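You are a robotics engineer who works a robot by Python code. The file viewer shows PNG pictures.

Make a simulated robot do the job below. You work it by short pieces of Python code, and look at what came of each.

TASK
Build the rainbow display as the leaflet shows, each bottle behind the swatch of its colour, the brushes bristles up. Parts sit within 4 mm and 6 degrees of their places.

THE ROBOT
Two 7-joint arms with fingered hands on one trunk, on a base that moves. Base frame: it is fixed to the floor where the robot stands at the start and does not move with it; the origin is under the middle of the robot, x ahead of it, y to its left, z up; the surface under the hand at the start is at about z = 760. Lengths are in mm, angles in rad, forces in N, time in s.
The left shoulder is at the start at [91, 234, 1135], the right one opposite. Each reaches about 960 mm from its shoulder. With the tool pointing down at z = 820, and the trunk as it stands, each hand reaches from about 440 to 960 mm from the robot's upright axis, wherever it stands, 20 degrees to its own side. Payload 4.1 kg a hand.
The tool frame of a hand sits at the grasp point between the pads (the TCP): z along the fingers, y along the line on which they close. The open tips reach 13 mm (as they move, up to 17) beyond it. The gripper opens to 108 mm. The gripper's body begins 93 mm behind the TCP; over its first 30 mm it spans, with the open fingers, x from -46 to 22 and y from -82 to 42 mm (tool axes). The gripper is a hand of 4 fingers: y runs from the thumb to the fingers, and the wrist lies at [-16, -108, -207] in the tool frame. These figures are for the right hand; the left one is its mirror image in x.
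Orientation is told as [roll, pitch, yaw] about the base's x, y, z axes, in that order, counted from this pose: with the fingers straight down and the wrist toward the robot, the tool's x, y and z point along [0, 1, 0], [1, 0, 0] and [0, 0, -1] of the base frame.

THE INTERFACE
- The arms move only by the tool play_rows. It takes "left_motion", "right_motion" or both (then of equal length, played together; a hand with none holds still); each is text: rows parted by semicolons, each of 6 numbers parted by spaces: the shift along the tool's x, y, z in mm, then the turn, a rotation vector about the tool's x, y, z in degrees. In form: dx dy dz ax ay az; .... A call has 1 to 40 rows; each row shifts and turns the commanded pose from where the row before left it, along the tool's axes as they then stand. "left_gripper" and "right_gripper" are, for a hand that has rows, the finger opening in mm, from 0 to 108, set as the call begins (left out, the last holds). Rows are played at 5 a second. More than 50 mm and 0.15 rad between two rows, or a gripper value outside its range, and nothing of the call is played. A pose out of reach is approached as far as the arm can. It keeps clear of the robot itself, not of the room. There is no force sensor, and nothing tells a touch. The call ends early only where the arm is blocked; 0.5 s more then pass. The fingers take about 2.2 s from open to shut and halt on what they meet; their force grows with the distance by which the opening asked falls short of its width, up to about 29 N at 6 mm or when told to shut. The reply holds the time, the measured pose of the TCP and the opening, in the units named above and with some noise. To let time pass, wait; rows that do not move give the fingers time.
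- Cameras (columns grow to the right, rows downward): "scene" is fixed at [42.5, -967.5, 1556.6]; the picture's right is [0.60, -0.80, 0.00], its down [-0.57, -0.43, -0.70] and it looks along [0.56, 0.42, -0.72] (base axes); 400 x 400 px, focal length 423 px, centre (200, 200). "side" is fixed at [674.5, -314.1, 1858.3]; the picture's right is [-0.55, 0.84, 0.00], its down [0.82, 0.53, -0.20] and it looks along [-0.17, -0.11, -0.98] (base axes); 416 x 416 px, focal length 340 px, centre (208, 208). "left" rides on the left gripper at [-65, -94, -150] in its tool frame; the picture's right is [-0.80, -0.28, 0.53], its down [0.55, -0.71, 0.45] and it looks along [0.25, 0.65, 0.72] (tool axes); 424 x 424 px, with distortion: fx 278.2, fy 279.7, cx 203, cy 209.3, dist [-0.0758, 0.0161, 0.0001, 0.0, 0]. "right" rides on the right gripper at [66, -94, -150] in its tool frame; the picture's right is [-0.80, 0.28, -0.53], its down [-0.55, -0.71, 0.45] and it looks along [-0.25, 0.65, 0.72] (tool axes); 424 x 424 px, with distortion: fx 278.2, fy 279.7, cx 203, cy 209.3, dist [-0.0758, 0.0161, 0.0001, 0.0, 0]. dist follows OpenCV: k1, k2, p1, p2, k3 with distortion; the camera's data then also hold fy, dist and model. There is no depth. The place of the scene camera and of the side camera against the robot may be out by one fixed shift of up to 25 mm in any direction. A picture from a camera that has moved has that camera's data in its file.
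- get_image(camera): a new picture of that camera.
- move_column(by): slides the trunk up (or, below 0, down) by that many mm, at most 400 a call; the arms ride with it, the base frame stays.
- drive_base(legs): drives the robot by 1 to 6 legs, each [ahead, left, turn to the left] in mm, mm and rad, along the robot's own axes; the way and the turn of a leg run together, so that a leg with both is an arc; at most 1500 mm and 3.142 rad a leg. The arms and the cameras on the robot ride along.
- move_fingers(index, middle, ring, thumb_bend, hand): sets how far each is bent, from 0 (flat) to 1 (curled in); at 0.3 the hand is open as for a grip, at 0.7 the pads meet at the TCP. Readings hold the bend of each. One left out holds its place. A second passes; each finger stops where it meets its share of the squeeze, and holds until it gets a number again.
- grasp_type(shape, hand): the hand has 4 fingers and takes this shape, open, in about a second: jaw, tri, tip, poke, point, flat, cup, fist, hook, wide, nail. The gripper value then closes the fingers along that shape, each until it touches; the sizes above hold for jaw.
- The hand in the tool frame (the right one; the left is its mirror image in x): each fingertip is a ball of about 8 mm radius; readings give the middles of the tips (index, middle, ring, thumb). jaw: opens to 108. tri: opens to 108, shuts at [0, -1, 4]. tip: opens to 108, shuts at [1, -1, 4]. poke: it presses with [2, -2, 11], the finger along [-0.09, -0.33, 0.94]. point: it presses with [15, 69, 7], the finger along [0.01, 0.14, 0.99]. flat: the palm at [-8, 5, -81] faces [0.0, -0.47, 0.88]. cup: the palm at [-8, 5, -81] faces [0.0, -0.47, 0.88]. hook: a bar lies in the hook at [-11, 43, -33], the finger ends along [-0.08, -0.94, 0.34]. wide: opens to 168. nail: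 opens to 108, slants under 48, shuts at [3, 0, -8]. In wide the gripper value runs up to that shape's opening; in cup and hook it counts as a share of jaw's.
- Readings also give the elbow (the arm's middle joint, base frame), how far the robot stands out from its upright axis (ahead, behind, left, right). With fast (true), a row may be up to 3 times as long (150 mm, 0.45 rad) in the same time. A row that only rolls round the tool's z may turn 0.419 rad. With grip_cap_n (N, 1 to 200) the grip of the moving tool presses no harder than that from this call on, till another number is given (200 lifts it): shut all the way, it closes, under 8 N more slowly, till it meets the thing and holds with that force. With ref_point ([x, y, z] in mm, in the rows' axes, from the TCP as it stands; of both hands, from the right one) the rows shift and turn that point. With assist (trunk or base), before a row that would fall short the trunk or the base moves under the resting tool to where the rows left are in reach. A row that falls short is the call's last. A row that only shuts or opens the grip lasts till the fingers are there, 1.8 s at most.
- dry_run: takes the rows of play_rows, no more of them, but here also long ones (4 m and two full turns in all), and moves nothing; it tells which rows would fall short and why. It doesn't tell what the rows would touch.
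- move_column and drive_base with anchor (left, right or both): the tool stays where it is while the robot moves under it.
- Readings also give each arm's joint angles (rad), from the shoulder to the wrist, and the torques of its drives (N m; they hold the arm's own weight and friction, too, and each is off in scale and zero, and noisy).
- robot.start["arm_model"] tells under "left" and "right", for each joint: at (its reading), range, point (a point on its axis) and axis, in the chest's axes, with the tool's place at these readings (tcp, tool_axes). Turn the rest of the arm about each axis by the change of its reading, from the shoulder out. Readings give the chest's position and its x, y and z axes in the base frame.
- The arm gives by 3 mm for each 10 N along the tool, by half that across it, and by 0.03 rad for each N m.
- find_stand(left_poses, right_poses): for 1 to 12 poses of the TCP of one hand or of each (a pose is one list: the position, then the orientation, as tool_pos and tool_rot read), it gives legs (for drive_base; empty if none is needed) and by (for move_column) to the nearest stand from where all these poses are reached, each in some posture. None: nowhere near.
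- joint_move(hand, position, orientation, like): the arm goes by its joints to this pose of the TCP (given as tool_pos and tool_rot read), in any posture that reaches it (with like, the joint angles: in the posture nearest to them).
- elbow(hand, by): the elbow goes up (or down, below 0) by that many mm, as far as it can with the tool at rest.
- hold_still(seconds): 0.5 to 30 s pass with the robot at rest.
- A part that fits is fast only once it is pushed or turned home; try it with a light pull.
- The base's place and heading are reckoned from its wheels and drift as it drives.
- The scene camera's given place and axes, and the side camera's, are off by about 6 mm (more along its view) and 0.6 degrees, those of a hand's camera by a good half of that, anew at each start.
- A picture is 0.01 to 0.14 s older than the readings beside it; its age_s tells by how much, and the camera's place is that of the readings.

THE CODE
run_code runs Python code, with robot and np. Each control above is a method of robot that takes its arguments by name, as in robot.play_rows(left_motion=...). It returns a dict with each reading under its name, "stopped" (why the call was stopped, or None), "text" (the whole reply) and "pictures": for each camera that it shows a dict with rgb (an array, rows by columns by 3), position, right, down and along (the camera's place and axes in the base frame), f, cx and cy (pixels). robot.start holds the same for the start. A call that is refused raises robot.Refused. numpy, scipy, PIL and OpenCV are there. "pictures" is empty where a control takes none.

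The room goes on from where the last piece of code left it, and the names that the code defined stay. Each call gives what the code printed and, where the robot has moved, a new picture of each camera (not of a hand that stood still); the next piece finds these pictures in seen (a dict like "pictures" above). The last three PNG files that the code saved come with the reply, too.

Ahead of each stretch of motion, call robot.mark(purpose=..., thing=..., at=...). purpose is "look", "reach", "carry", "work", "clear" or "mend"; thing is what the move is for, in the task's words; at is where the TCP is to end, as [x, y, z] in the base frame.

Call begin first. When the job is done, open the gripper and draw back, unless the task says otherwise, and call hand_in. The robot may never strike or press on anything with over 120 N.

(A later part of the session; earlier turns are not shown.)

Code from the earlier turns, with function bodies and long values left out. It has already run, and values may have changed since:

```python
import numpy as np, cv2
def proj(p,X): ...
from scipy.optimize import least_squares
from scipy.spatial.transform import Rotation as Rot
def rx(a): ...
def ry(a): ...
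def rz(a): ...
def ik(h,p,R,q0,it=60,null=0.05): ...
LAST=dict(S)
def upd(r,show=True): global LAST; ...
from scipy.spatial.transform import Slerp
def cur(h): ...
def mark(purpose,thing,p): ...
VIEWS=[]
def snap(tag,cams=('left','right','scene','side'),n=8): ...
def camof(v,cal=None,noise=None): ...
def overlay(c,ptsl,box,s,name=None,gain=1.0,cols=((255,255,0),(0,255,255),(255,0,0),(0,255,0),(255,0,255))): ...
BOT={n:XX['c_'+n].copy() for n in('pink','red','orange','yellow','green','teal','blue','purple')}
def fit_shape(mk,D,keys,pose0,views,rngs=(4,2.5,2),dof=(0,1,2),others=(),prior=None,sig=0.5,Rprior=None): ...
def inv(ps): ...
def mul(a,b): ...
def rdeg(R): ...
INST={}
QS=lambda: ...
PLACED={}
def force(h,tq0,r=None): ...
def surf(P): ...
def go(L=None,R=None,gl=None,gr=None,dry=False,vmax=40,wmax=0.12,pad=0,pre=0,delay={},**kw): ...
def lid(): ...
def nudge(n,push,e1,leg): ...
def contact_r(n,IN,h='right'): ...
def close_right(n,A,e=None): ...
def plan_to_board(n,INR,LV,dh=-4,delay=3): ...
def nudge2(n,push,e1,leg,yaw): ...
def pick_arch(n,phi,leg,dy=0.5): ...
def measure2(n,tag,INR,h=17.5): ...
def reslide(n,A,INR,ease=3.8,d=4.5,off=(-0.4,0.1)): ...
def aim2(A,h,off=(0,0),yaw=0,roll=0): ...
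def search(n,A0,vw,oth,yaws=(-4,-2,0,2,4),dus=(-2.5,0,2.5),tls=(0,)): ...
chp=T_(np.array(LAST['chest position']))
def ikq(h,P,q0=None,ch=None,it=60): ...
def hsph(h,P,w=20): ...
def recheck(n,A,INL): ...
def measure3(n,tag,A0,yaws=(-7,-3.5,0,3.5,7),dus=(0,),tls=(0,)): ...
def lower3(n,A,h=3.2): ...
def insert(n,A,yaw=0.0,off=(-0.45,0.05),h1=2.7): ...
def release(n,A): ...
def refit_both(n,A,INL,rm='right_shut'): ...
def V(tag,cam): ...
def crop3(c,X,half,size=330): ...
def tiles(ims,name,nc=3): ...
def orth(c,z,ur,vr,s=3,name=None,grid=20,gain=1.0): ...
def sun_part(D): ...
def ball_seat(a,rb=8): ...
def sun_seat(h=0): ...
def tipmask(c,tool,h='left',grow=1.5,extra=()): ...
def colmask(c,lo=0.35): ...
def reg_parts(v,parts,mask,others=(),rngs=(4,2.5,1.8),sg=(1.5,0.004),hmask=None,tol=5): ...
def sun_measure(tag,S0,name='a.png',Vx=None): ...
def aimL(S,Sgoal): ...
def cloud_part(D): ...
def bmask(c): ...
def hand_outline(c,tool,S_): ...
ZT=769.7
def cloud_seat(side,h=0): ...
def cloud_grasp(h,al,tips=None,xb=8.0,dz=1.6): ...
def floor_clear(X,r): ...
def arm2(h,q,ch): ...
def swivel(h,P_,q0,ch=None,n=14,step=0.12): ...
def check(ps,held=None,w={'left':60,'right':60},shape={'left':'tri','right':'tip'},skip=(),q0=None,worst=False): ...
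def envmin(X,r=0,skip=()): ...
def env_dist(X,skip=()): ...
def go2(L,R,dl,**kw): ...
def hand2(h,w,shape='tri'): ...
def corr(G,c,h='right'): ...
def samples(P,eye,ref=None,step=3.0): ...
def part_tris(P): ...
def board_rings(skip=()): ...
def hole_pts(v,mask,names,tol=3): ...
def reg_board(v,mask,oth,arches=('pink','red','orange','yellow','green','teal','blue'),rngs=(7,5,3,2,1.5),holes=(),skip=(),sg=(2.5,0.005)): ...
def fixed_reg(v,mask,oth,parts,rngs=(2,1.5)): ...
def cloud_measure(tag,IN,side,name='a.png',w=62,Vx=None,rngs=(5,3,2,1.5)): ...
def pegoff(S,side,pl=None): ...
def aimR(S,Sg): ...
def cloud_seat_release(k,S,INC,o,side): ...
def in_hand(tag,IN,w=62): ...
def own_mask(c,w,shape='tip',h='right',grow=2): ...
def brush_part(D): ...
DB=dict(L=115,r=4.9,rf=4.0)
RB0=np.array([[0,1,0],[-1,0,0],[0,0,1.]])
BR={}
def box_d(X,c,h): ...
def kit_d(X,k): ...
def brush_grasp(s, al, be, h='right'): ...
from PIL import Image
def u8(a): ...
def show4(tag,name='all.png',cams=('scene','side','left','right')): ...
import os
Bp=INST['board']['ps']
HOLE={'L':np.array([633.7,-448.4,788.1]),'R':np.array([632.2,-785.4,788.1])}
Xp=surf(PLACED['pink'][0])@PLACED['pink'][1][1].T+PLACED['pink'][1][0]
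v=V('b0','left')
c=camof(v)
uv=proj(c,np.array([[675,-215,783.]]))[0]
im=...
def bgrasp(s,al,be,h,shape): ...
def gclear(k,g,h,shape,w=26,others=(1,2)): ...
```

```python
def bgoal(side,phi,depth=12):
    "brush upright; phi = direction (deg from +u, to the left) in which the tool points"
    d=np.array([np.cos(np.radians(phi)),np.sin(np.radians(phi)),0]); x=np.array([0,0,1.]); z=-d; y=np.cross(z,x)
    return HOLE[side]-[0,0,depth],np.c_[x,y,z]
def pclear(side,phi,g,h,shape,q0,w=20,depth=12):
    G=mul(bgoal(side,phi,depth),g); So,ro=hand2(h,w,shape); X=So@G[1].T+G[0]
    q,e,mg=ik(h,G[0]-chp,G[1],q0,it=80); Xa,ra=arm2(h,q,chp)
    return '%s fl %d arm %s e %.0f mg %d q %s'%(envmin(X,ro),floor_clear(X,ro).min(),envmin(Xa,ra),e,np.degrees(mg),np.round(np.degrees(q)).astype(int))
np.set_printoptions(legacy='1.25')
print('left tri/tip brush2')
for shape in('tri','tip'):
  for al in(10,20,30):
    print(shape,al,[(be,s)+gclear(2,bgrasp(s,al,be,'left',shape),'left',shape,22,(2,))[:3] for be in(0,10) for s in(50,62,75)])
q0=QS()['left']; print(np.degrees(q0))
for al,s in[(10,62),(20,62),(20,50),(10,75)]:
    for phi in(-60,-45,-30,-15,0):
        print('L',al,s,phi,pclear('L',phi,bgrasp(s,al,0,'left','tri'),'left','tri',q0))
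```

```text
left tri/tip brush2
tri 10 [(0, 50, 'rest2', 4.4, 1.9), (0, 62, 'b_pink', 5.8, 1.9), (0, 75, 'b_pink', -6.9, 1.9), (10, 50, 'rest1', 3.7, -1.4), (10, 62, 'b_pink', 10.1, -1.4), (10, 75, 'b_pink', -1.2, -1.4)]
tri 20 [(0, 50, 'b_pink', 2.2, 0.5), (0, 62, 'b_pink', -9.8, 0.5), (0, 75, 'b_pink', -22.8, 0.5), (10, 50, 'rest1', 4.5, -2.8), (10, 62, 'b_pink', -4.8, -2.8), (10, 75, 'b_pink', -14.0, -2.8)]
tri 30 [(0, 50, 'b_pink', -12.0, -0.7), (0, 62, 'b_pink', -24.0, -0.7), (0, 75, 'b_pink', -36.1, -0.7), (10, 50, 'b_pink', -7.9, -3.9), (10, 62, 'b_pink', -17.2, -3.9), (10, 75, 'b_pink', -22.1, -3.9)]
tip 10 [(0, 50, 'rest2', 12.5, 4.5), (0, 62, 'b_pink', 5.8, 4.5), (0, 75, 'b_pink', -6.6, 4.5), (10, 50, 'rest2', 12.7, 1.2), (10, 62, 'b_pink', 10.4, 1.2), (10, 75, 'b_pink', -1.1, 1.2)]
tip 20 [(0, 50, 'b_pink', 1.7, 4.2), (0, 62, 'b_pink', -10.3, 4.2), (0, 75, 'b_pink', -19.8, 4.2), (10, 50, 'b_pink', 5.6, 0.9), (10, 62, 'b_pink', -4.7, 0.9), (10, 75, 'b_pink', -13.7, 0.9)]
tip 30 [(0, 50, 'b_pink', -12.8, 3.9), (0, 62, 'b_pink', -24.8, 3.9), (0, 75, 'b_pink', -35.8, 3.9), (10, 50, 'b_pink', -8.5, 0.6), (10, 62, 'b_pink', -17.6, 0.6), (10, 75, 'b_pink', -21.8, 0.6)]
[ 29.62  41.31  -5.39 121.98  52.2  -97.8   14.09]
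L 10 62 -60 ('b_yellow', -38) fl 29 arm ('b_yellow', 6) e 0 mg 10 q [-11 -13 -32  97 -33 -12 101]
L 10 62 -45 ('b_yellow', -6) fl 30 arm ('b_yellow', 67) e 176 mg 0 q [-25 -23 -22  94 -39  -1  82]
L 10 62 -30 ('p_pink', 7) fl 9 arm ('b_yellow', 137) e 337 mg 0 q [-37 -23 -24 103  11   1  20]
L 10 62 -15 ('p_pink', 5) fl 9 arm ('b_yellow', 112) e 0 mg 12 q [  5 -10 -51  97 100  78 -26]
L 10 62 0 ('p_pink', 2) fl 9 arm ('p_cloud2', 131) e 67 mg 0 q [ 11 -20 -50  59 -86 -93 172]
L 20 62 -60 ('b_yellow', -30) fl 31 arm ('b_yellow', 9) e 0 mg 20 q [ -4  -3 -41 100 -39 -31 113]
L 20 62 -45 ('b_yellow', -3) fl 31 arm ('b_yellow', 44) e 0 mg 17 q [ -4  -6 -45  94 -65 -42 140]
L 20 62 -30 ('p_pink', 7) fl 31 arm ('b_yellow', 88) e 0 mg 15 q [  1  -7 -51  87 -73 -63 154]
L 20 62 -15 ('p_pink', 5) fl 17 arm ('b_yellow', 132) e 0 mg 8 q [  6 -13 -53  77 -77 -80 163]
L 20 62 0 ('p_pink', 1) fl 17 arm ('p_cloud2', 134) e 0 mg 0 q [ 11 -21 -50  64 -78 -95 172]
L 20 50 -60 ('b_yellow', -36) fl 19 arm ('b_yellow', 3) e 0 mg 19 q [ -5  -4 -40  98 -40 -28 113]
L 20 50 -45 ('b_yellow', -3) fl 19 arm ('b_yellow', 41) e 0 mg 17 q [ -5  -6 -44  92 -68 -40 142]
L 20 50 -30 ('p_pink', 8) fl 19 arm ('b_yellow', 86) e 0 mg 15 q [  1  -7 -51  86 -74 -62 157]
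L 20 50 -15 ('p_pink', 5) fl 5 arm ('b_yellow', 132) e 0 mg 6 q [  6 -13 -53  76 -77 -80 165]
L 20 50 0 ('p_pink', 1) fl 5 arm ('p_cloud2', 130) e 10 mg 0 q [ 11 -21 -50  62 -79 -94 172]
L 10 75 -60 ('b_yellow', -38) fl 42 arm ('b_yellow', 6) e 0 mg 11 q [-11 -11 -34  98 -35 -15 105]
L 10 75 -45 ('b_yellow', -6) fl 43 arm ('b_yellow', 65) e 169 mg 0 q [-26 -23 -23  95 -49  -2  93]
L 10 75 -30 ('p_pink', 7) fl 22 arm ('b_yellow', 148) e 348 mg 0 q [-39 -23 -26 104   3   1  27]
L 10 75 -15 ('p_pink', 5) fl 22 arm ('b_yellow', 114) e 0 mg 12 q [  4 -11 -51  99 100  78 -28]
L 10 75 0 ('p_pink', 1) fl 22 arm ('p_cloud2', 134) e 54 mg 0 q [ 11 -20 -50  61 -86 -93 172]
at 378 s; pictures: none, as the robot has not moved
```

```python
q0=QS()['right']
for al,s in[(15,75),(25,62),(25,75),(30,80)]:
    for phi in(-45,-30,-15,0,15,30):
        print('R',al,s,phi,pclear('R',phi,bgrasp(s,al,0,'right','tri'),'right','tri',q0))
for al,s in[(10,62),(20,62)]:
    for phi in(-30,-15,0,15,30):
        print('R->L',al,s,phi,pclear('L',phi,bgrasp(s,al,0,'right','tri'),'right','tri',q0))
q0=QS()['left']
for al,s in[(10,62),(20,62),(25,75)]:
    for phi in(-30,-15,0,15):
        print('L->R',al,s,phi,pclear('R',phi,bgrasp(s,al,0,'left','tri'),'left','tri',q0))
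```

```text
R 15 75 -45 ('p_pink', -10) fl 40 arm ('printer', 88) e 0 mg 31 q [ 16  72 -69 113 -51 -61  45]
R 15 75 -30 ('p_pink', -9) fl 40 arm ('printer', 73) e 0 mg 36 q [ 19  80 -73 108 -69 -47  64]
R 15 75 -15 ('p_pink', -8) fl 40 arm ('printer', 62) e 0 mg 43 q [ 26  85 -78 101 -97 -39  92]
R 15 75 0 ('p_pink', -2) fl 40 arm ('printer', 60) e 0 mg 43 q [  43   86  -96   93 -120  -46  116]
R 15 75 15 ('printer', -3) fl 40 arm ('printer', 45) e 0 mg 29 q [  58   83 -112   84 -135  -58  129]
R 15 75 30 ('printer', -20) fl 40 arm ('printer', 32) e 0 mg 20 q [  65   76 -121   72 -143  -73  135]
R 25 62 -45 ('p_pink', -9) fl 33 arm ('printer', 86) e 0 mg 29 q [ 20  75 -72 115 -42 -56  49]
R 25 62 -30 ('p_pink', -10) fl 33 arm ('printer', 74) e 0 mg 35 q [ 21  82 -73 109 -63 -39  67]
R 25 62 -15 ('p_pink', -8) fl 33 arm ('printer', 68) e 0 mg 42 q [ 30  87 -79 101 -98 -30 101]
R 25 62 0 ('printer', -6) fl 33 arm ('printer', 72) e 0 mg 40 q [  53   87 -104   94 -124  -38  127]
R 25 62 15 ('printer', -8) fl 33 arm ('printer', 56) e 0 mg 26 q [  66   82 -120   85 -137  -52  138]
R 25 62 30 ('printer', -20) fl 33 arm ('printer', 51) e 0 mg 18 q [  72   75 -129   74 -146  -67  143]
R 25 75 -45 ('p_pink', -11) fl 46 arm ('printer', 92) e 0 mg 27 q [ 20  77 -72 117 -41 -57  48]
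R 25 75 -30 ('p_pink', -10) fl 46 arm ('printer', 81) e 0 mg 33 q [ 21  84 -73 111 -61 -39  66]
R 25 75 -15 ('p_pink', -8) fl 46 arm ('printer', 79) e 0 mg 41 q [ 30  88 -79 103 -97 -29 101]
R 25 75 0 ('p_pink', -3) fl 46 arm ('printer', 84) e 0 mg 39 q [  54   88 -104   96 -124  -37  128]
R 25 75 15 ('printer', 1) fl 46 arm ('printer', 68) e 0 mg 25 q [  68   83 -121   87 -138  -51  139]
R 25 75 30 ('printer', -9) fl 46 arm ('printer', 63) e 0 mg 17 q [  74   76 -129   76 -146  -67  144]
R 30 80 -45 ('p_pink', -11) fl 51 arm ('printer', 97) e 0 mg 25 q [ 23  80 -74 119 -36 -53  49]
R 30 80 -30 ('p_pink', -9) fl 51 arm ('printer', 88) e 0 mg 31 q [ 23  86 -74 112 -56 -34  66]
R 30 80 -15 ('p_pink', -8) fl 51 arm ('printer', 96) e 0 mg 40 q [ 34  90 -80 104 -99 -23 108]
R 30 80 0 ('p_pink', -2) fl 51 arm ('printer', 97) e 0 mg 35 q [  63   89 -111   97 -127  -34  136]
R 30 80 15 ('p_pink', 1) fl 51 arm ('printer', 86) e 0 mg 20 q [  75   83 -127   88 -140  -49  145]
R 30 80 30 ('p_pink', 3) fl 51 arm ('printer', 83) e 0 mg 12 q [  79   76 -134   78 -148  -64  148]
R->L 10 62 -30 ('p_pink', 7) fl 12 arm ('b_yellow', 89) e 0 mg 38 q [ 15  27 -67 106 -59 -63   7]
R->L 10 62 -15 ('p_pink', 5) fl 12 arm ('b_yellow', 133) e 0 mg 35 q [ 22  40 -75 109 -59 -52  18]
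R->L 10 62 0 ('p_pink', 1) fl 12 arm ('printer', 113) e 0 mg 36 q [ 27  49 -77 107 -70 -36  35]
R->L 10 62 15 ('p_pink', -4) fl -9 arm ('p_cloud1', 66) e 0 mg 41 q [ 39  56 -84 103 -98 -27  71]
R->L 10 62 30 ('p_pink', -7) fl -9 arm ('p_green', 11) e 0 mg 41 q [  60   57 -105   97 -118  -37  101]
R->L 20 62 -30 ('p_pink', 7) fl 33 arm ('b_yellow', 92) e 0 mg 32 q [ 18  29 -68 112 -46 -67   5]
R->L 20 62 -15 ('p_pink', 5) fl 33 arm ('printer', 129) e 0 mg 29 q [ 25  42 -76 115 -44 -54  14]
R->L 20 62 0 ('p_pink', 1) fl 33 arm ('printer', 117) e 0 mg 30 q [ 31  51 -80 113 -51 -35  26]
R->L 20 62 15 ('p_pink', -5) fl 20 arm ('p_teal', 71) e 0 mg 37 q [ 35  57 -76 106 -85 -13  63]
R->L 20 62 30 ('p_pink', -8) fl 20 arm ('p_yellow', 0) e 0 mg 38 q [  66   58 -109  100 -117  -29  109]
L->R 10 62 -30 ('p_cloud1', -11) fl 9 arm ('p_cloud2', 6) e 421 mg 0 q [ 44 -23 -82  13 -40 -82 172]
L->R 10 62 -15 ('p_cloud1', -9) fl 9 arm ('p_cloud2', -17) e 738 mg 0 q [  46  -23  -67   16  -42 -103  172]
L->R 10 62 0 ('printer', -23) fl 9 arm ('p_red', -38) e 754 mg 0 q [  69  -23 -147    8   72 -107  172]
L->R 10 62 15 ('printer', -36) fl 9 arm ('p_pink', -16) e 702 mg 0 q [  80  -23 -138   10   85 -115  169]
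L->R 20 62 -30 ('p_cloud1', -10) fl 17 arm ('b_yellow', 49) e 514 mg 0 q [ 46 -23 -80  33 -31 -91 172]
L->R 20 62 -15 ('p_cloud1', -9) fl 17 arm ('p_pink', -39) e 657 mg 0 q [ 63 -23 -61   2 -29 -83 172]
L->R 20 62 0 ('printer', -12) fl 17 arm ('p_pink', -32) e 691 mg 0 q [  76  -23 -142    9   79 -105  172]
L->R 20 62 15 ('printer', -19) fl 17 arm ('p_sun', -37) e 678 mg 0 q [  88  -23 -129   21   88 -113  172]
L->R 25 75 -30 ('p_cloud1', -10) fl 34 arm ('p_cloud2', 5) e 344 mg 0 q [ 52 -23 -83  20 -21 -85 172]
L->R 25 75 -15 ('p_pink', -8) fl 34 arm ('p_green', -17) e 626 mg 0 q [  55  -23  -73   24  -20 -106  172]
L->R 25 75 0 ('p_pink', -3) fl 34 arm ('p_pink', -29) e 725 mg 0 q [  69  -23 -116    2   48 -108  172]
L->R 25 75 15 ('printer', 0) fl 34 arm ('p_sun', -4) e 572 mg 0 q [  91  -23 -123   15   87 -112  170]
at 378 s; pictures: none, as the robot has not moved
```

```python
q0=QS()['right']
def pc2(side,phi,g,h,shape,w=16,depth=15):
    G=mul(bgoal(side,phi,depth),g); So,ro=hand2(h,w,shape); X=So@G[1].T+G[0]; d=env_dist(X)
    return tuple((round(float((d[k]-ro).min())),tuple(np.round(So[np.argmin(d[k]-ro)]).astype(int))) for k in('p_pink','printer'))
for shape in('tri','tip'):
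  for al,s in[(20,75),(25,80),(25,88),(15,88),(30,88),(25,124),(35,124)]:
    print(shape,al,s,gclear(1,bgrasp(s,al,5,'right',shape),'right',shape,22)[:3])
    for phi in(10,20,30): print('     ',phi,pc2('R',phi,bgrasp(s,al,0,'right',shape),'right',shape))
print([(i,v['tag'],v['cam']) for i,v in enumerate(VIEWS) if v['cam']=='right'][-30:])
```

```text
tri 20 75 ('brush2', 6.3, -1.8)
      10 ((2, (-10, 20, -10)), (0, (1, -24, -21)))
      20 ((5, (-10, 18, -5)), (-14, (66, -94, -150)))
      30 ((5, (-10, 16, 4)), (-20, (66, -94, -150)))
tri 25 80 ('rest1', 3.5, -2.6)
      10 ((2, (-10, 21, -14)), (6, (1, -20, -11)))
      20 ((4, (-10, 18, -5)), (-6, (66, -94, -150)))
      30 ((5, (-10, 16, 4)), (-7, (66, -94, -150)))
tri 25 88 ('rest1', 0.0, -2.6)
      10 ((3, (-10, 20, -10)), (13, (0, -19, -6)))
      20 ((5, (-10, 17, 0)), (2, (66, -94, -150)))
      30 ((5, (-10, 16, 4)), (1, (66, -94, -150)))
tri 15 88 ('rest1', -0.1, -1.0)
      10 ((4, (-10, 20, -10)), (8, (66, -94, -150)))
      20 ((5, (-10, 16, 4)), (-15, (66, -94, -150)))
      30 ((6, (-10, 16, 4)), (-20, (66, -94, -150)))
tri 30 88 ('rest1', 0.1, -3.3)
      10 ((3, (-10, 21, -14)), (14, (0, -17, -2)))
      20 ((4, (-10, 17, 0)), (14, (0, -17, -2)))
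      30 ((4, (-10, 16, 4)), (14, (0, -19, -6)))
tri 25 124 ('rest1', 2.5, -2.6)
      10 ((9, (9, 18, -5)), (44, (66, -94, -150)))
      20 ((11, (9, 16, 4)), (37, (66, -94, -150)))
      30 ((13, (9, 16, 4)), (37, (66, -94, -150)))
tri 35 124 ('p_pink', -3.7, -4.0)
      10 ((10, (9, 17, 0)), (46, (0, -16, 3)))
      20 ((12, (9, 16, 4)), (46, (0, -16, 3)))
      30 ((13, (-10, 16, 4)), (47, (0, -16, 3)))
tip 20 75 ('brush2', 6.8, 4.0)
      10 ((4, (2, 18, -5)), (1, (1, -24, -21)))
      20 ((7, (2, 17, 0)), (-13, (66, -94, -150)))
      30 ((8, (2, 16, 4)), (-20, (66, -94, -150)))
tip 25 80 ('brush2', 6.7, 4.2)
      10 ((4, (2, 18, -5)), (7, (1, -20, -11)))
      20 ((7, (2, 17, 0)), (-4, (66, -94, -150)))
      30 ((8, (2, 16, 4)), (-6, (66, -94, -150)))
tip 25 88 ('rest2', 4.4, 4.2)
      10 ((4, (2, 18, -5)), (14, (0, -17, -2)))
      20 ((7, (2, 17, 0)), (3, (66, -94, -150)))
      30 ((8, (2, 16, 4)), (2, (66, -94, -150)))
tip 15 88 ('rest1', 4.6, 3.8)
      10 ((5, (2, 18, -5)), (9, (66, -94, -150)))
      20 ((7, (2, 17, 0)), (-14, (66, -94, -150)))
      30 ((8, (2, 16, 4)), (-20, (66, -94, -150)))
tip 30 88 ('rest2', 4.1, 4.3)
      10 ((4, (2, 18, -5)), (14, (0, -16, 3)))
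      20 ((7, (2, 17, 0)), (14, (0, -17, -2)))
      30 ((8, (2, 16, 4)), (14, (0, -19, -6)))
tip 25 124 ('brush2', 6.7, 4.2)
      10 ((11, (2, 18, -5)), (45, (66, -94, -150)))
      20 ((12, (2, 16, 4)), (38, (66, -94, -150)))
      30 ((14, (2, 16, 4)), (38, (66, -94, -150)))
tip 35 124 ('p_pink', -3.8, 4.5)
      10 ((11, (2, 18, -5)), (47, (0, -16, 3)))
      20 ((13, (2, 16, 4)), (47, (0, -16, 3)))
      30 ((14, (2, 16, 4)), (47, (0, -16, 3)))
[(516, 'hv_sun', 'right'), (520, 'grip_sun', 'right'), (524, 'pre_sun', 'right'), (528, 'pre_sun2', 'right'), (532, 'low_sun', 'right'), (536, 'ins_sun', 'right'), (540, 'seat_sun', 'right'), (544, 'done_sun', 'right'), (548, 'armchk', 'right'), (552, 'over_clouds', 'right'), (556, 'hv_c1', 'right'), (560, 'grip_c1', 'right'), (564, 'lift_c1', 'right'), (568, 'pre_c1', 'right'), (572, 'low_c1', 'right'), (576, 'ins_c1', 'right'), (580, 'seat_c1', 'right'), (584, 'done_c1', 'right'), (588, 'hv_c2', 'right'), (592, 'grip_c2', 'right'), (596, 'lift_c2', 'right'), (600, 'pre_c2', 'right'), (604, 'pre_c2b', 'right'), (608, 'low_c2', 'right'), (612, 'ins_c2', 'right'), (616, 'low2_c2', 'right'), (620, 'ins2_c2', 'right'), (624, 'seat_c2', 'right'), (628, 'done_c2', 'right'), (634, 'b0', 'right')]
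at 378 s; pictures: none, as the robot has not moved
```

```python
def boxpts(c0,h,yaw=0,n=25):
    P=[]
    for ax in range(3):
        for a in(-1,1):
            for b in(-1,1):
                t=np.linspace(-1,1,n); p=np.zeros((n,3)); p[:,ax]=t; p[:,(ax+1)%3]=a; p[:,(ax+2)%3]=b; P.append(p*h)
    return np.vstack(P)@rz(yaw).T+c0
Xb=boxpts(np.array([590,-885,805]),np.array([75,70,40]))
print([(i,v['tag'],v['cam']) for i,v in enumerate(VIEWS) if v['cam']=='scene'][:6])
ims=[]
for tag,cam in[('pre_c1','right'),('done_c1','right'),('b0','side'),('hv_c1','scene')]:
    c=camof(V(tag,cam)); uv=proj(c,Xb); 
    box=(0,0,424,424) if cam=='right' else tuple(np.r_[proj(c,np.array([[620,-850,800.]]))[0]-(45 if cam=='side' else 90),proj(c,np.array([[620,-850,800.]]))[0]+(45 if cam=='side' else 90)])
    ims.append(Image.fromarray(overlay(c,[uv,proj(c,HOLE['R'][None])],box,800/(box[2]-box[0]),None,1.2)).crop((0,0,800,800)))
S_=Image.new('RGB',(1600,1600))
for i,im in enumerate(ims): S_.paste(im,((i%2)*800,(i//2)*800))
S_.save('a.png')
```

```text
[(2, 'hov_blue', 'scene'), (5, 'gap_blue', 'scene'), (8, 'gap_blue2', 'scene'), (10, 'gap_blue3', 'scene'), (14, 'ho_blue', 'scene'), (20, 'ho_blue3', 'scene')]
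at 378 s; pictures: a.png
```

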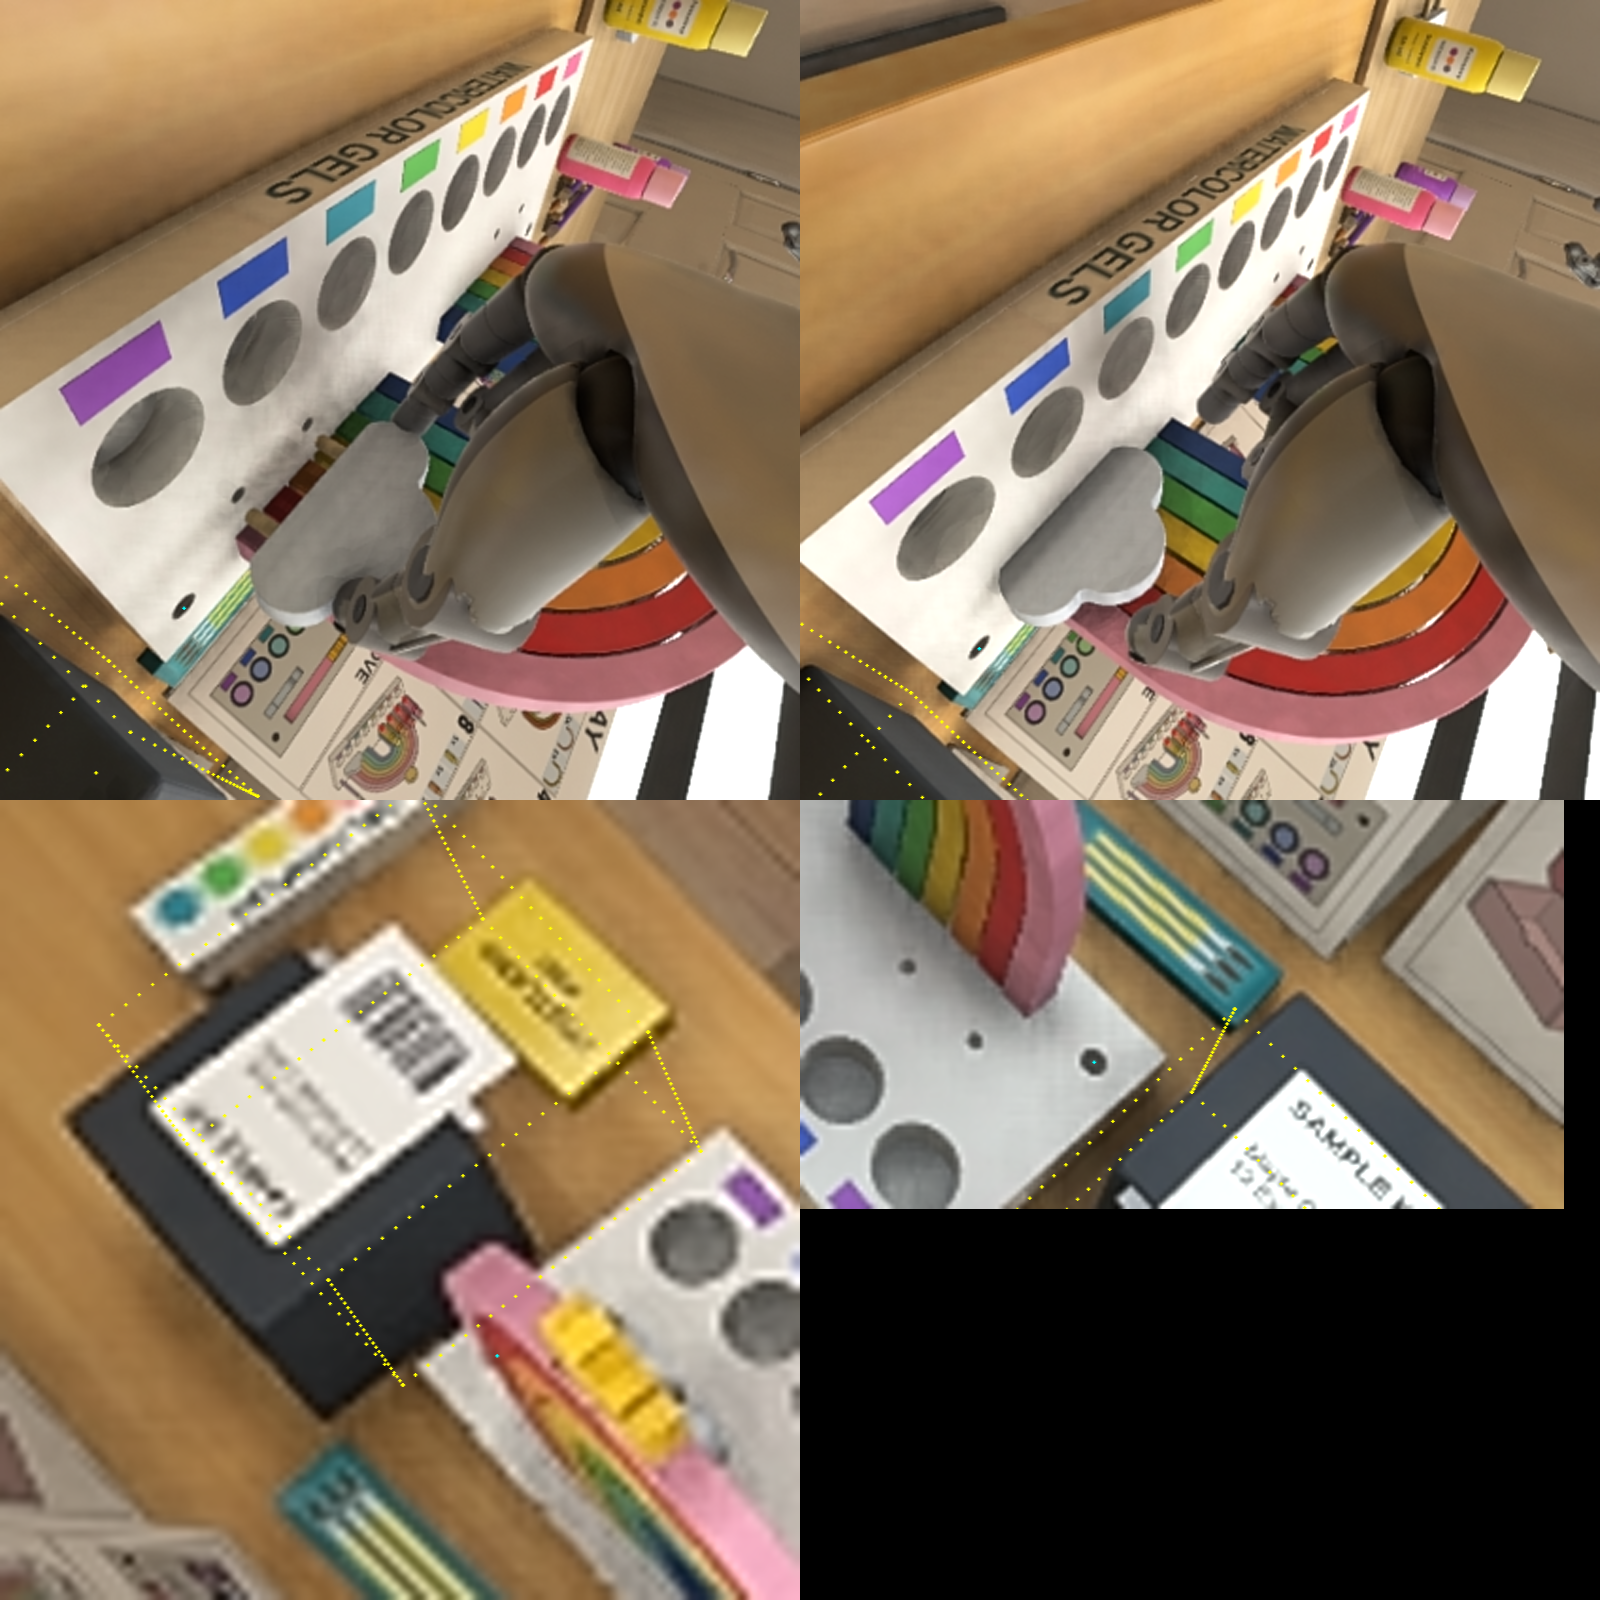

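```python
cs=camof(V('b0','side')); cc=camof(V('hv_c1','scene'))
def px(c,h,xy): 
    o=proj(c,np.array([[620,-850,800.]]))[0]-h; return np.floor(o)+np.array(xy)/(800/(2*h))
def tri_(obs):
    so=least_squares(lambda x:np.concatenate([proj(c,x[None])[0]-uv for c,uv in obs]),np.array([650,-850,830.])); return np.round(so.x,1),np.round(so.fun,1)
def onz(c,uv,z):
    so=least_squares(lambda x:proj(c,np.array([[x[0],x[1],z]]))[0]-uv,np.array([650,-850.])); return np.round(so.x,1)
print(tri_([(cs,px(cs,45,(255,523))),(cc,px(cc,90,(500,193)))]))
print(tri_([(cs,px(cs,45,(278,447))),(cc,px(cc,90,(502,268)))]))
print(tri_([(cs,px(cs,45,(455,325))),(cc,px(cc,90,(320,370)))]))
print('bottom',onz(cs,px(cs,45,(325,620)),766),onz(cs,px(cs,45,(540,460)),766))
for z in(835,845): print(z,[onz(cs,px(cs,45,p),z) for p in[(65,318),(392,125),(517,260),(475,320)]])
```

```text
(array([ 694.8, -825.3,  836.4]), array([ 0.1, -0. ,  0. , -0. ]))
(array([ 671. , -844.6,  836.9]), array([-0.4,  0. , -0.2,  0.1]))
(array([ 586.7, -829.2,  845.2]), array([ 2. , -0.2,  1. , -0.2]))
bottom [ 696.8 -823.1] [ 592.  -820.2]
835 [array([ 697. , -940.7]), array([ 556.5, -922.4]), array([ 556.6, -845.9]), array([ 583.7, -836.9])]
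845 [array([ 697.4, -932.7]), array([ 558.2, -914.5]), array([ 558.4, -838.8]), array([ 585.2, -829.9])]
at 378 s; pictures: none, as the robot has not moved
```

```python
_env0=env_dist
def env_dist(X,skip=()):
    d=_env0(X,skip)
    d['printer']=np.minimum(box_d(X,np.array([643,-882,801.5]),np.array([54,59,36.])),box_d(X,np.array([575,-884,833.]),np.array([21,40,5.])))
    return d
for shape in('tri',):
  for al,s in[(15,70),(20,70),(25,70),(20,78),(25,78)]:
    print(shape,al,s,gclear(1,bgrasp(s,al,0,'right',shape),'right',shape,22)[:3],gclear(1,bgrasp(s,al,5,'right',shape),'right',shape,22)[:3])
    for phi in(10,15,20,25): print('     ',phi,pc2('R',phi,bgrasp(s,al,0,'right',shape),'right',shape))
print('brush 2, right')
for shape in('tri','tip'):
  for al in(5,10,15):
    print(shape,al,[(be,s)+gclear(2,bgrasp(s,al,be,'right',shape),'right',shape,20,(2,))[:3] for be in(5,10,15) for s in(55,62)])
```

```text
tri 15 70 ('brush2', 5.3, 0.7) ('brush2', 6.3, -1.0)
      10 ((3, (-10, 20, -10)), (2, (3, -35, -42)))
      15 ((4, (-10, 18, -5)), (2, (2, -29, -32)))
      20 ((5, (-10, 18, -5)), (1, (2, -27, -26)))
      25 ((5, (-10, 16, 4)), (1, (2, -27, -26)))
tri 20 70 ('brush2', 5.2, -0.2) ('brush2', 6.3, -1.8)
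      10 ((2, (-10, 20, -10)), (5, (2, -29, -32)))
      15 ((4, (-10, 20, -10)), (4, (2, -27, -26)))
      20 ((5, (-10, 18, -5)), (4, (2, -27, -26)))
      25 ((5, (-10, 16, 4)), (4, (2, -27, -26)))
tri 25 70 ('b_pink', 3.0, -1.0) ('brush2', 6.2, -2.6)
      10 ((2, (-10, 21, -14)), (7, (2, -27, -26)))
      15 ((3, (-10, 20, -10)), (7, (2, -27, -26)))
      20 ((4, (-10, 18, -5)), (6, (2, -27, -26)))
      25 ((5, (-10, 16, 4)), (6, (2, -27, -26)))
tri 20 78 ('rest1', 5.0, -0.2) ('rest1', 4.9, -1.8)
      10 ((2, (-10, 20, -10)), (12, (2, -27, -26)))
      15 ((4, (-10, 20, -10)), (12, (2, -27, -26)))
      20 ((5, (-10, 18, -5)), (12, (2, -27, -26)))
      25 ((5, (-10, 16, 4)), (11, (1, -24, -21)))
tri 25 78 ('b_pink', 3.7, -1.0) ('rest1', 4.7, -2.6)
      10 ((2, (-10, 21, -14)), (15, (1, -24, -21)))
      15 ((3, (-10, 20, -10)), (14, (1, -24, -21)))
      20 ((4, (-10, 18, -5)), (14, (1, -24, -21)))
      25 ((5, (-10, 17, 0)), (13, (1, -24, -21)))
brush 2, right
tri 5 [(5, 55, 'rest2', 9.8, 0.8), (5, 62, 'b_pink', 9.2, 0.8), (10, 55, 'rest1', 9.6, -0.7), (10, 62, 'b_pink', 14.4, -0.7), (15, 55, 'rest1', 9.2, -2.2), (15, 62, 'rest1', 15.9, -2.2)]
tri 10 [(5, 55, 'b_pink', 5.5, -0.1), (5, 62, 'b_pink', 2.3, -0.1), (10, 55, 'rest2', 9.7, -1.6), (10, 62, 'b_pink', 7.7, -1.6), (15, 55, 'rest2', 9.5, -3.1), (15, 62, 'b_pink', 13.8, -3.1)]
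tri 15 [(5, 55, 'b_pink', -1.8, -0.9), (5, 62, 'b_pink', -4.1, -0.9), (10, 55, 'b_pink', 3.7, -2.4), (10, 62, 'b_pink', 1.5, -2.4), (15, 55, 'rest2', 9.6, -3.9), (15, 62, 'b_pink', 7.9, -3.9)]
tip 5 [(5, 55, 'b_pink', 14.2, 3.5), (5, 62, 'b_pink', 10.3, 3.5), (10, 55, 'rest1', 15.9, 1.9), (10, 62, 'b_pink', 15.5, 1.9), (15, 55, 'rest1', 15.6, 0.4), (15, 62, 'rest1', 19.2, 0.4)]
tip 10 [(5, 55, 'b_pink', 6.6, 3.7), (5, 62, 'b_pink', 3.5, 3.7), (10, 55, 'b_pink', 11.8, 2.1), (10, 62, 'b_pink', 8.9, 2.1), (15, 55, 'rest1', 15.5, 0.5), (15, 62, 'b_pink', 14.9, 0.5)]
tip 15 [(5, 55, 'b_pink', -0.7, 3.8), (5, 62, 'b_pink', -2.8, 3.8), (10, 55, 'b_pink', 4.8, 2.3), (10, 62, 'b_pink', 2.7, 2.3), (15, 55, 'b_pink', 11.1, 0.7), (15, 62, 'b_pink', 9.0, 0.7)]
at 378 s; pictures: none, as the robot has not moved
```

```python
print(LAST['left_fingertips'],LAST['left_width'])
def bgrasp(s,al,be,h='right',shape='tri',z0=3.8):
    R=np.array([[-1,0,0],[0,1,0],[0,0,-1.]]).T; R=rx(-be)@ry(al)@R
    return np.array([s,0,0])-R@np.array([0.5,-0.25,z0]),R
g1=bgrasp(77,18,0); print(gclear(1,g1,'right','tri',22)[:3],pc2('R',22,g1,'right','tri'))
G1=gclear(1,g1,'right','tri',22)[3]; print(G1)
P0=cur('right'); print(P0)
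SH={'left':'tri','right':'tri'}
def slerp(Ra,Rb,t): return Slerp([0,1],Rot.from_matrix([Ra,Rb]))(t).as_matrix()
H1=(G1[0]+[0,0,40],G1[1])
wp=[((556,-455,900),slerp(P0[1],G1[1],0.3)),((640,-325,935),slerp(P0[1],G1[1],0.8)),((692,-285,890),G1[1]),H1]
ps=go(R=wp,dry=True,vmax=45,wmax=0.13); check(ps,w={'left':40,'right':70},shape=SH,worst=True)
check({'right':ps['right'][-6:]+[G1]},w={'left':40,'right':24},shape=SH)
```

```text
[[-9.9, 26.6, 4.4], [8.9, 28.7, 3.5], [27.1, -7.2, -60.1], [2.4, -28.1, 3.2]] 41.1
('rest1', 5.8, 1.9) ((6, (-10, 17, 0)), (10, (2, -27, -26)))
(array([ 695.56, -284.57,  786.46]), array([[ 0.  ,  1.  ,  0.  ],
       [ 0.95,  0.  ,  0.31],
       [ 0.31,  0.  , -0.95]]))
(array([ 559.76, -485.42,  836.11]), array([[-0.48,  0.02,  0.88],
       [-0.25,  0.95, -0.16],
       [-0.84, -0.3 , -0.45]]))
20 rows; every row is in reach
  right hand (15, 'b_pink', 19) floor (22, 0) arm (62, 'p_sun', 15) held None q [ 46.  22. -68. 101.  15. -73.  91.] [121, 123, 133, 123, 102, 82, 64, 49, 35, 28]
  arm-arm [364, 365, 365, 365, 364, 350, 333, 317, 297, 279, 262, 247, 233, 221, 203, 190, 182, 189, 197, 198]
  right hand (8, 'b_pink', 6) floor (2, 6) arm (33, 'b_yellow', 6) held None q [ 47.  22. -74.  97.  13. -67.  96.] 
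  arm-arm [203, 190, 182, 189, 197, 198, 205]
at 378 s; pictures: scene, side
```

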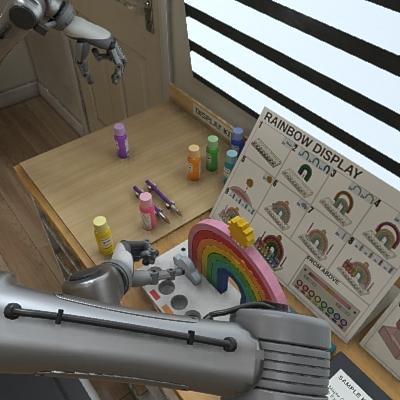

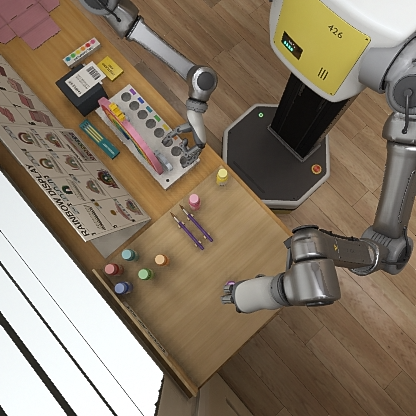

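```python
g1=bgrasp(77,18,3); G1=gclear(1,g1,'right','tri',22)[3]; print(gclear(1,g1,'right','tri',22)[:3])
H1=(G1[0]+[0,0,38],G1[1])
wp=[((556,-455,900),slerp(P0[1],G1[1],0.3)),((640,-325,940),slerp(P0[1],G1[1],0.8)),((694,-285,890),G1[1]),H1]
mark('reach','brush',G1[0])
upd(robot.grasp_type(shape='tri',hand='right'))
r=go(R=wp,gr=24,vmax=45,wmax=0.13)
print(r['stopped'],LAST['right_fingertips'])
snap('hv_b1'); show4('hv_b1','a.png')
Xa,ra=arm2('right',np.array(QS()['right']),chp); print(envmin(Xa,ra))
```

```text
('rest1', 5.8, 0.9)
right at [ 695.51 -285.73  824.99] err [-0.23 -1.16  0.55] rot err [0.03 0.03 0.37] w 24.7 q [ 52.  26. -73. 103.  21. -71.  97.] t 383.4
None [[9.5, 20.6, 5.1], [-9.4, 19.6, 4.3], [-27.0, -6.5, -60.6], [-1.2, -20.9, 3.5]]
('p_pink', 58)
at 383 s; pictures: scene, right, side, a.png
```

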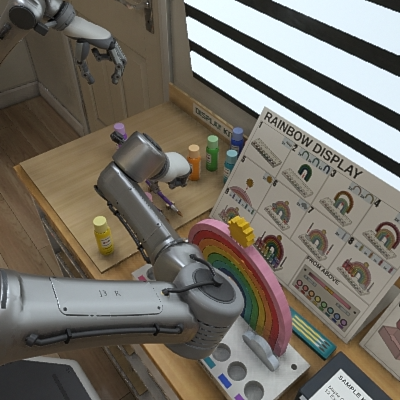

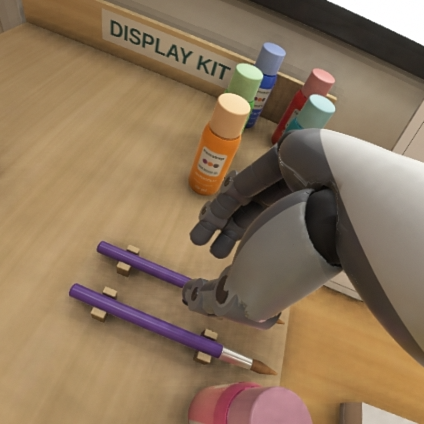

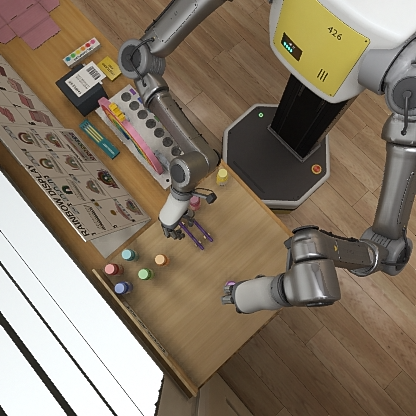

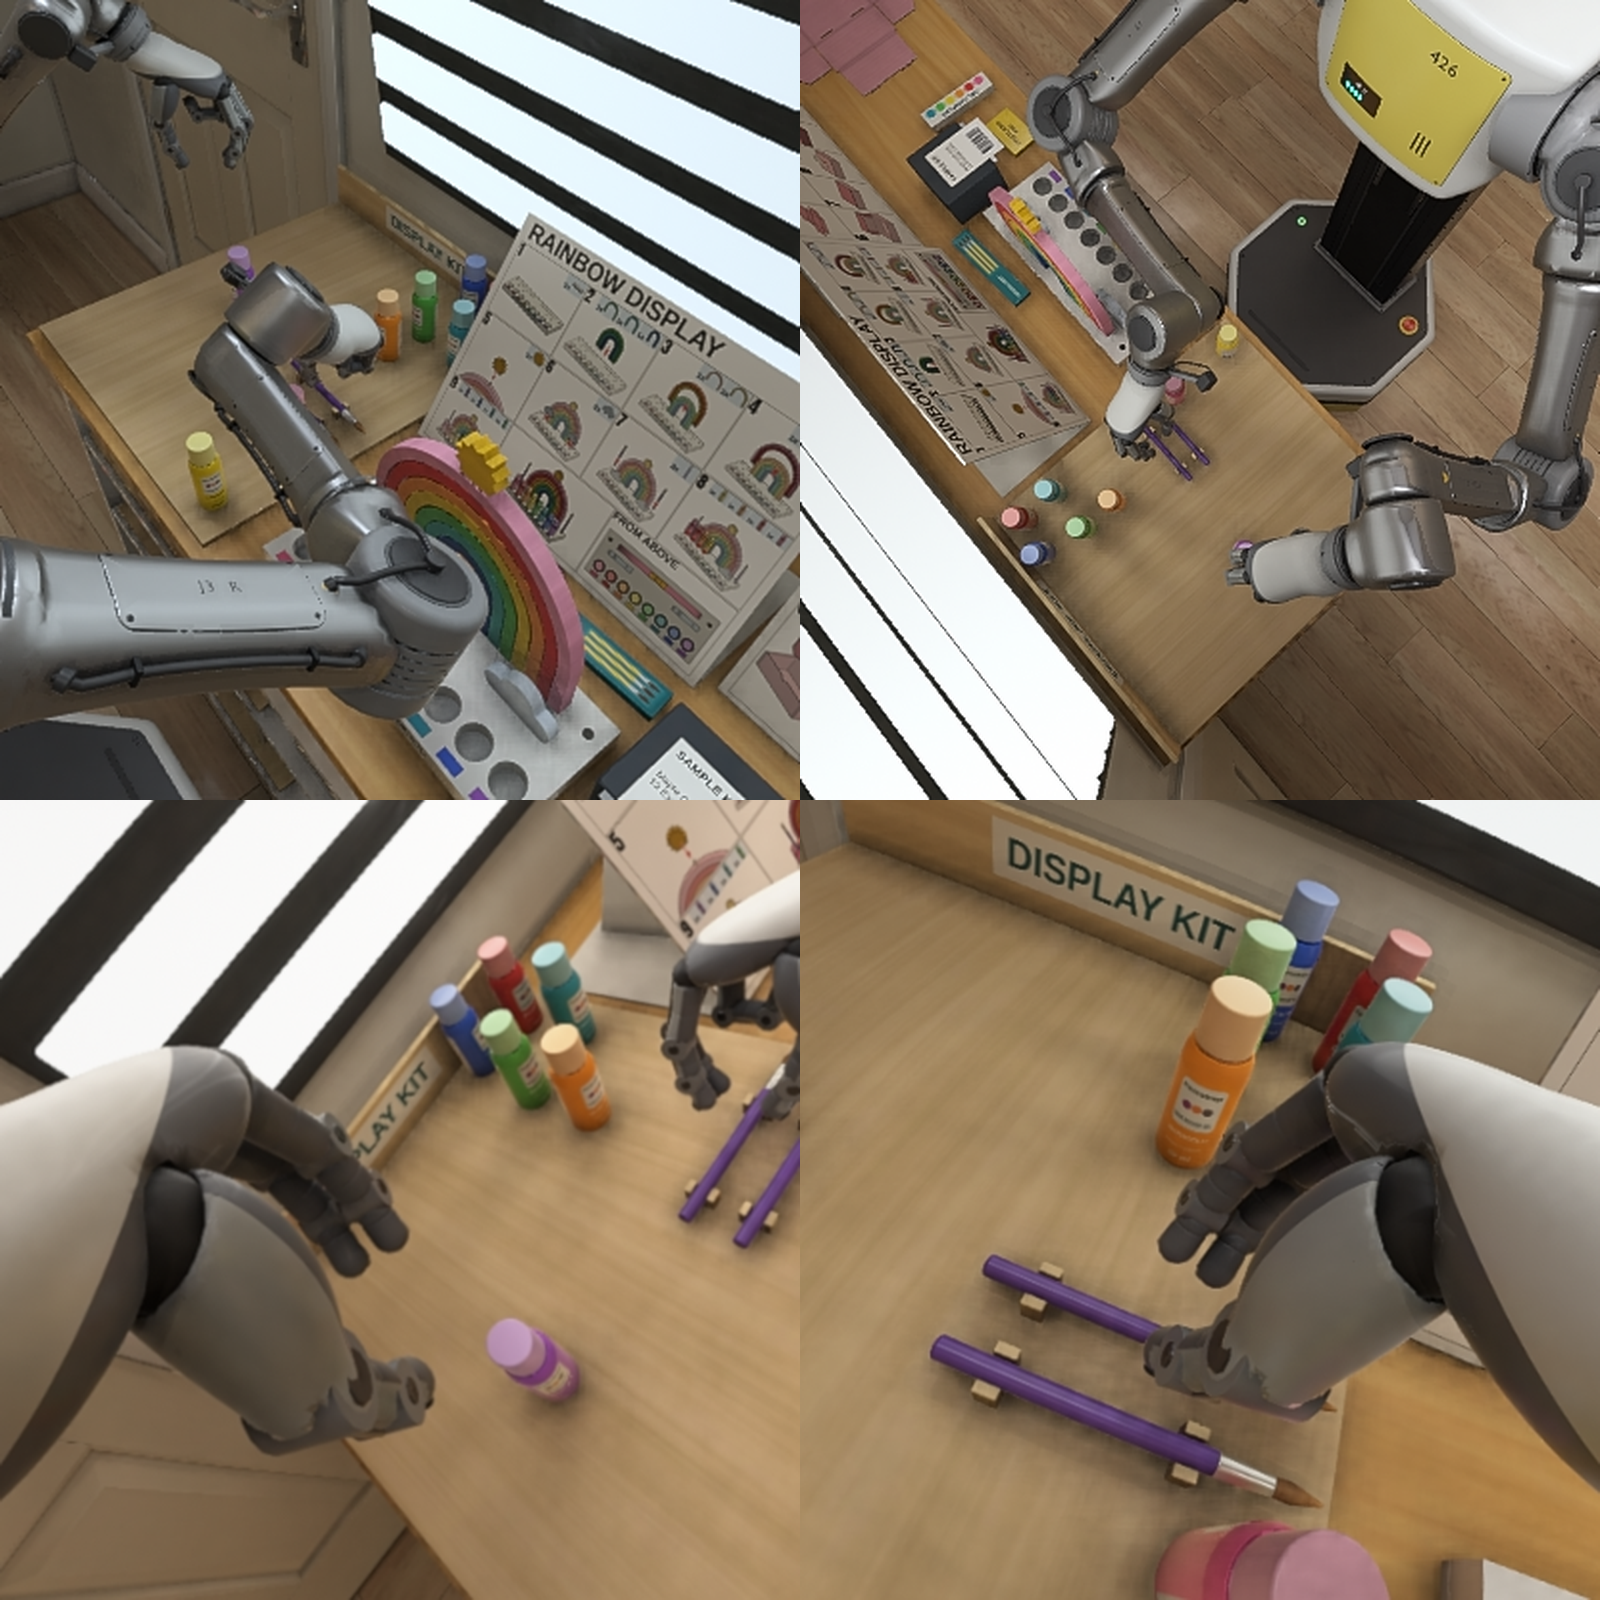

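```python
v=V('hv_b1','right'); v['noise']=np.zeros(6); c=camof(v); mk=own_mask(c,24,'tri')
PB=brush_part(DB)
def botpose(k): return (np.array([BOT[k][0],BOT[k][1],ZT]),np.eye(3))
for k in(1,2):
    vl=V('hv_b1','left'); cl=camof(vl)
    S,D_,vis=fit_shape(brush_part,DB,[],BR[k],[(c,mk)],rngs=(6,4,2.5,2),dof=(0,1,5),others=[])
    print(k,S[0],rdeg(S[1]@RB0.T))
overlay(c,[proj(c,surf(PB)[::5]@BR[k][1].T+BR[k][0]) for k in(1,2)],(50,200,300,400),5,'a.png',1.2);
```

```text
  fit n [55] med 0.1 sd [0.14 0.26 0.29]
1 [ 695.78 -206.47  783.06] [ 0.    0.   -0.01]
  fit n [107] med 0.27 sd [0.1  0.17 0.15]
2 [ 657.77 -205.14  784.39] [ 0.    0.   -0.08]
at 383 s; pictures: a.png
```

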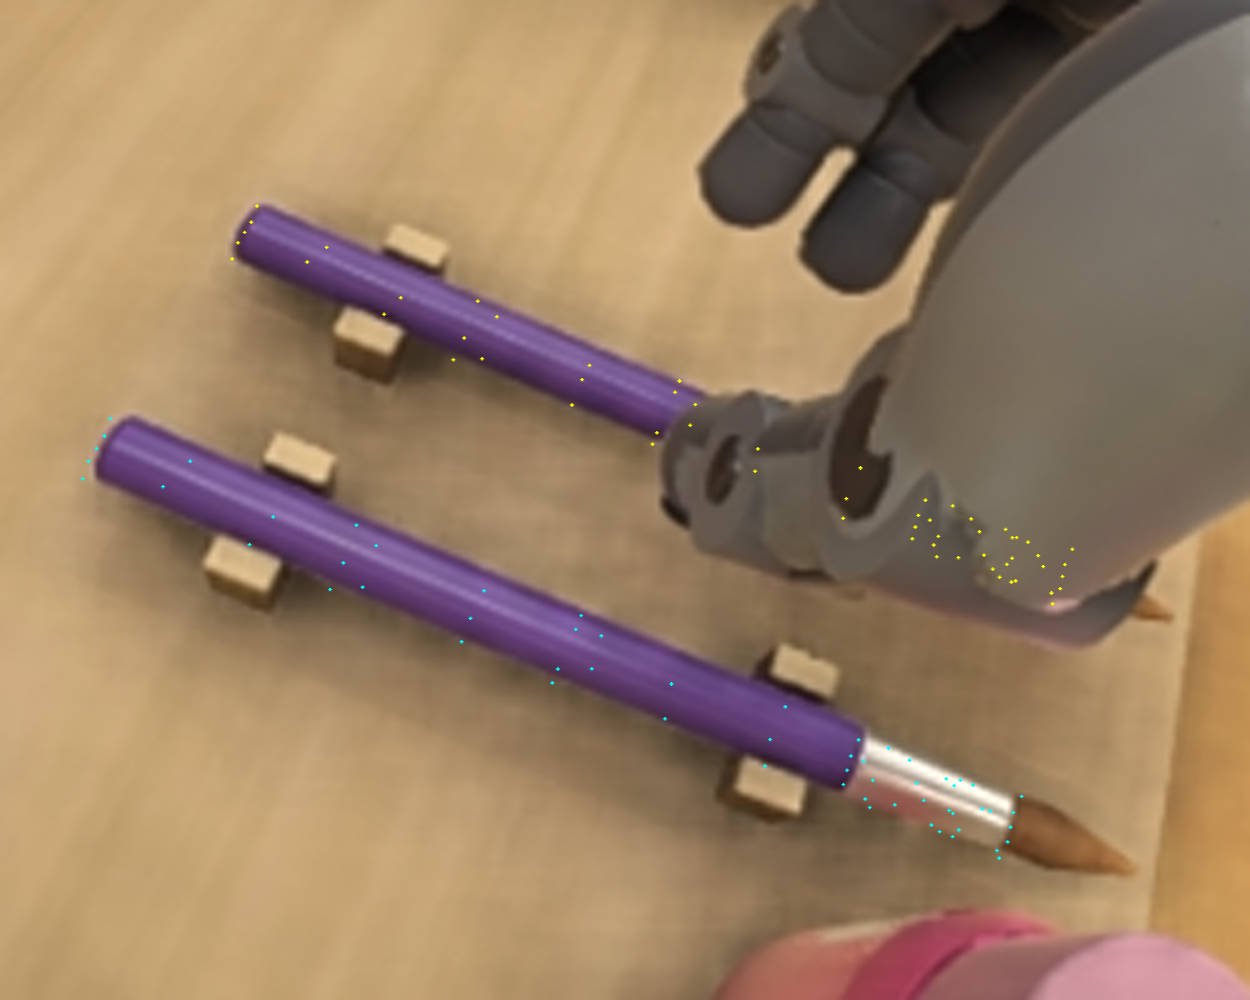

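```python
BR[1]=(np.array([695.7,-206.4,783.06]),RB0); BR[2]=(np.array([657.0,-205.6,783.1]),RB0)
G1=mul(BR[1],g1); Gc=corr(G1,c); print(Gc[0]-cur('right')[0])
ps=go(R=[Gc],dry=True,vmax=14); check(ps,w={'left':40,'right':24},shape=SH)
tq0=np.array(LAST['right_joint torques'])
r=go(R=[Gc],vmax=14)
print(LAST['right_fingertips'],force('right',tq0))
snap('low_b1'); 
def crop_hand(tag,cam,X,h=60,sz=800,gain=1.25,pts=[]):
    c=camof(V(tag,cam)); uv=proj(c,np.array(X,float)[None])[0]; hh=h*c['f']/np.linalg.norm(X-c['position'])
    H_,W_0=c['rgb'].shape[:2]; x0=int(np.clip(uv[0]-hh,0,max(W_0-2*hh,0))); y0=int(np.clip(uv[1]-hh,0,max(H_-2*hh,0)))
    return Image.fromarray(overlay(c,[proj(c,p) for p in pts],(x0,y0,x0+2*hh,y0+2*hh),sz/(2*hh),None,gain)).crop((0,0,sz,sz))
def side_by(ims,name='a.png'):
    S_=Image.new('RGB',(sum(i.width for i in ims),max(i.height for i in ims))); x=0
    for i in ims: S_.paste(i,(x,0)); x+=i.width
    S_.save(name)
X=np.array([690,-260,790.]); side_by([crop_hand('low_b1','right',X,75),crop_hand('low_b1','left',X,80)])
```

```text
[  0.63   0.68 -38.5 ]
5 rows; every row is in reach
  right hand (13, 'b_pink', 3) floor (1, 4) arm (43, 'b_yellow', 4) held None q [ 49.  23. -75.  97.  18. -67.  96.] 
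  arm-arm [195, 196, 198, 199, 200]
right at [ 695.27 -282.59  787.61] err [-0.87  2.46  1.12] rot err [-0.07  0.12 -0.05] w 24.7 q [ 49.  24. -74.  98.  18. -68.  97.] t 384.7
[[9.5, 20.6, 5.1], [-9.4, 19.6, 4.3], [-27.0, -6.5, -60.6], [-1.2, -20.9, 3.5]] [ 0.94 -0.86  0.38]
at 385 s; pictures: scene, right, side, a.png
```

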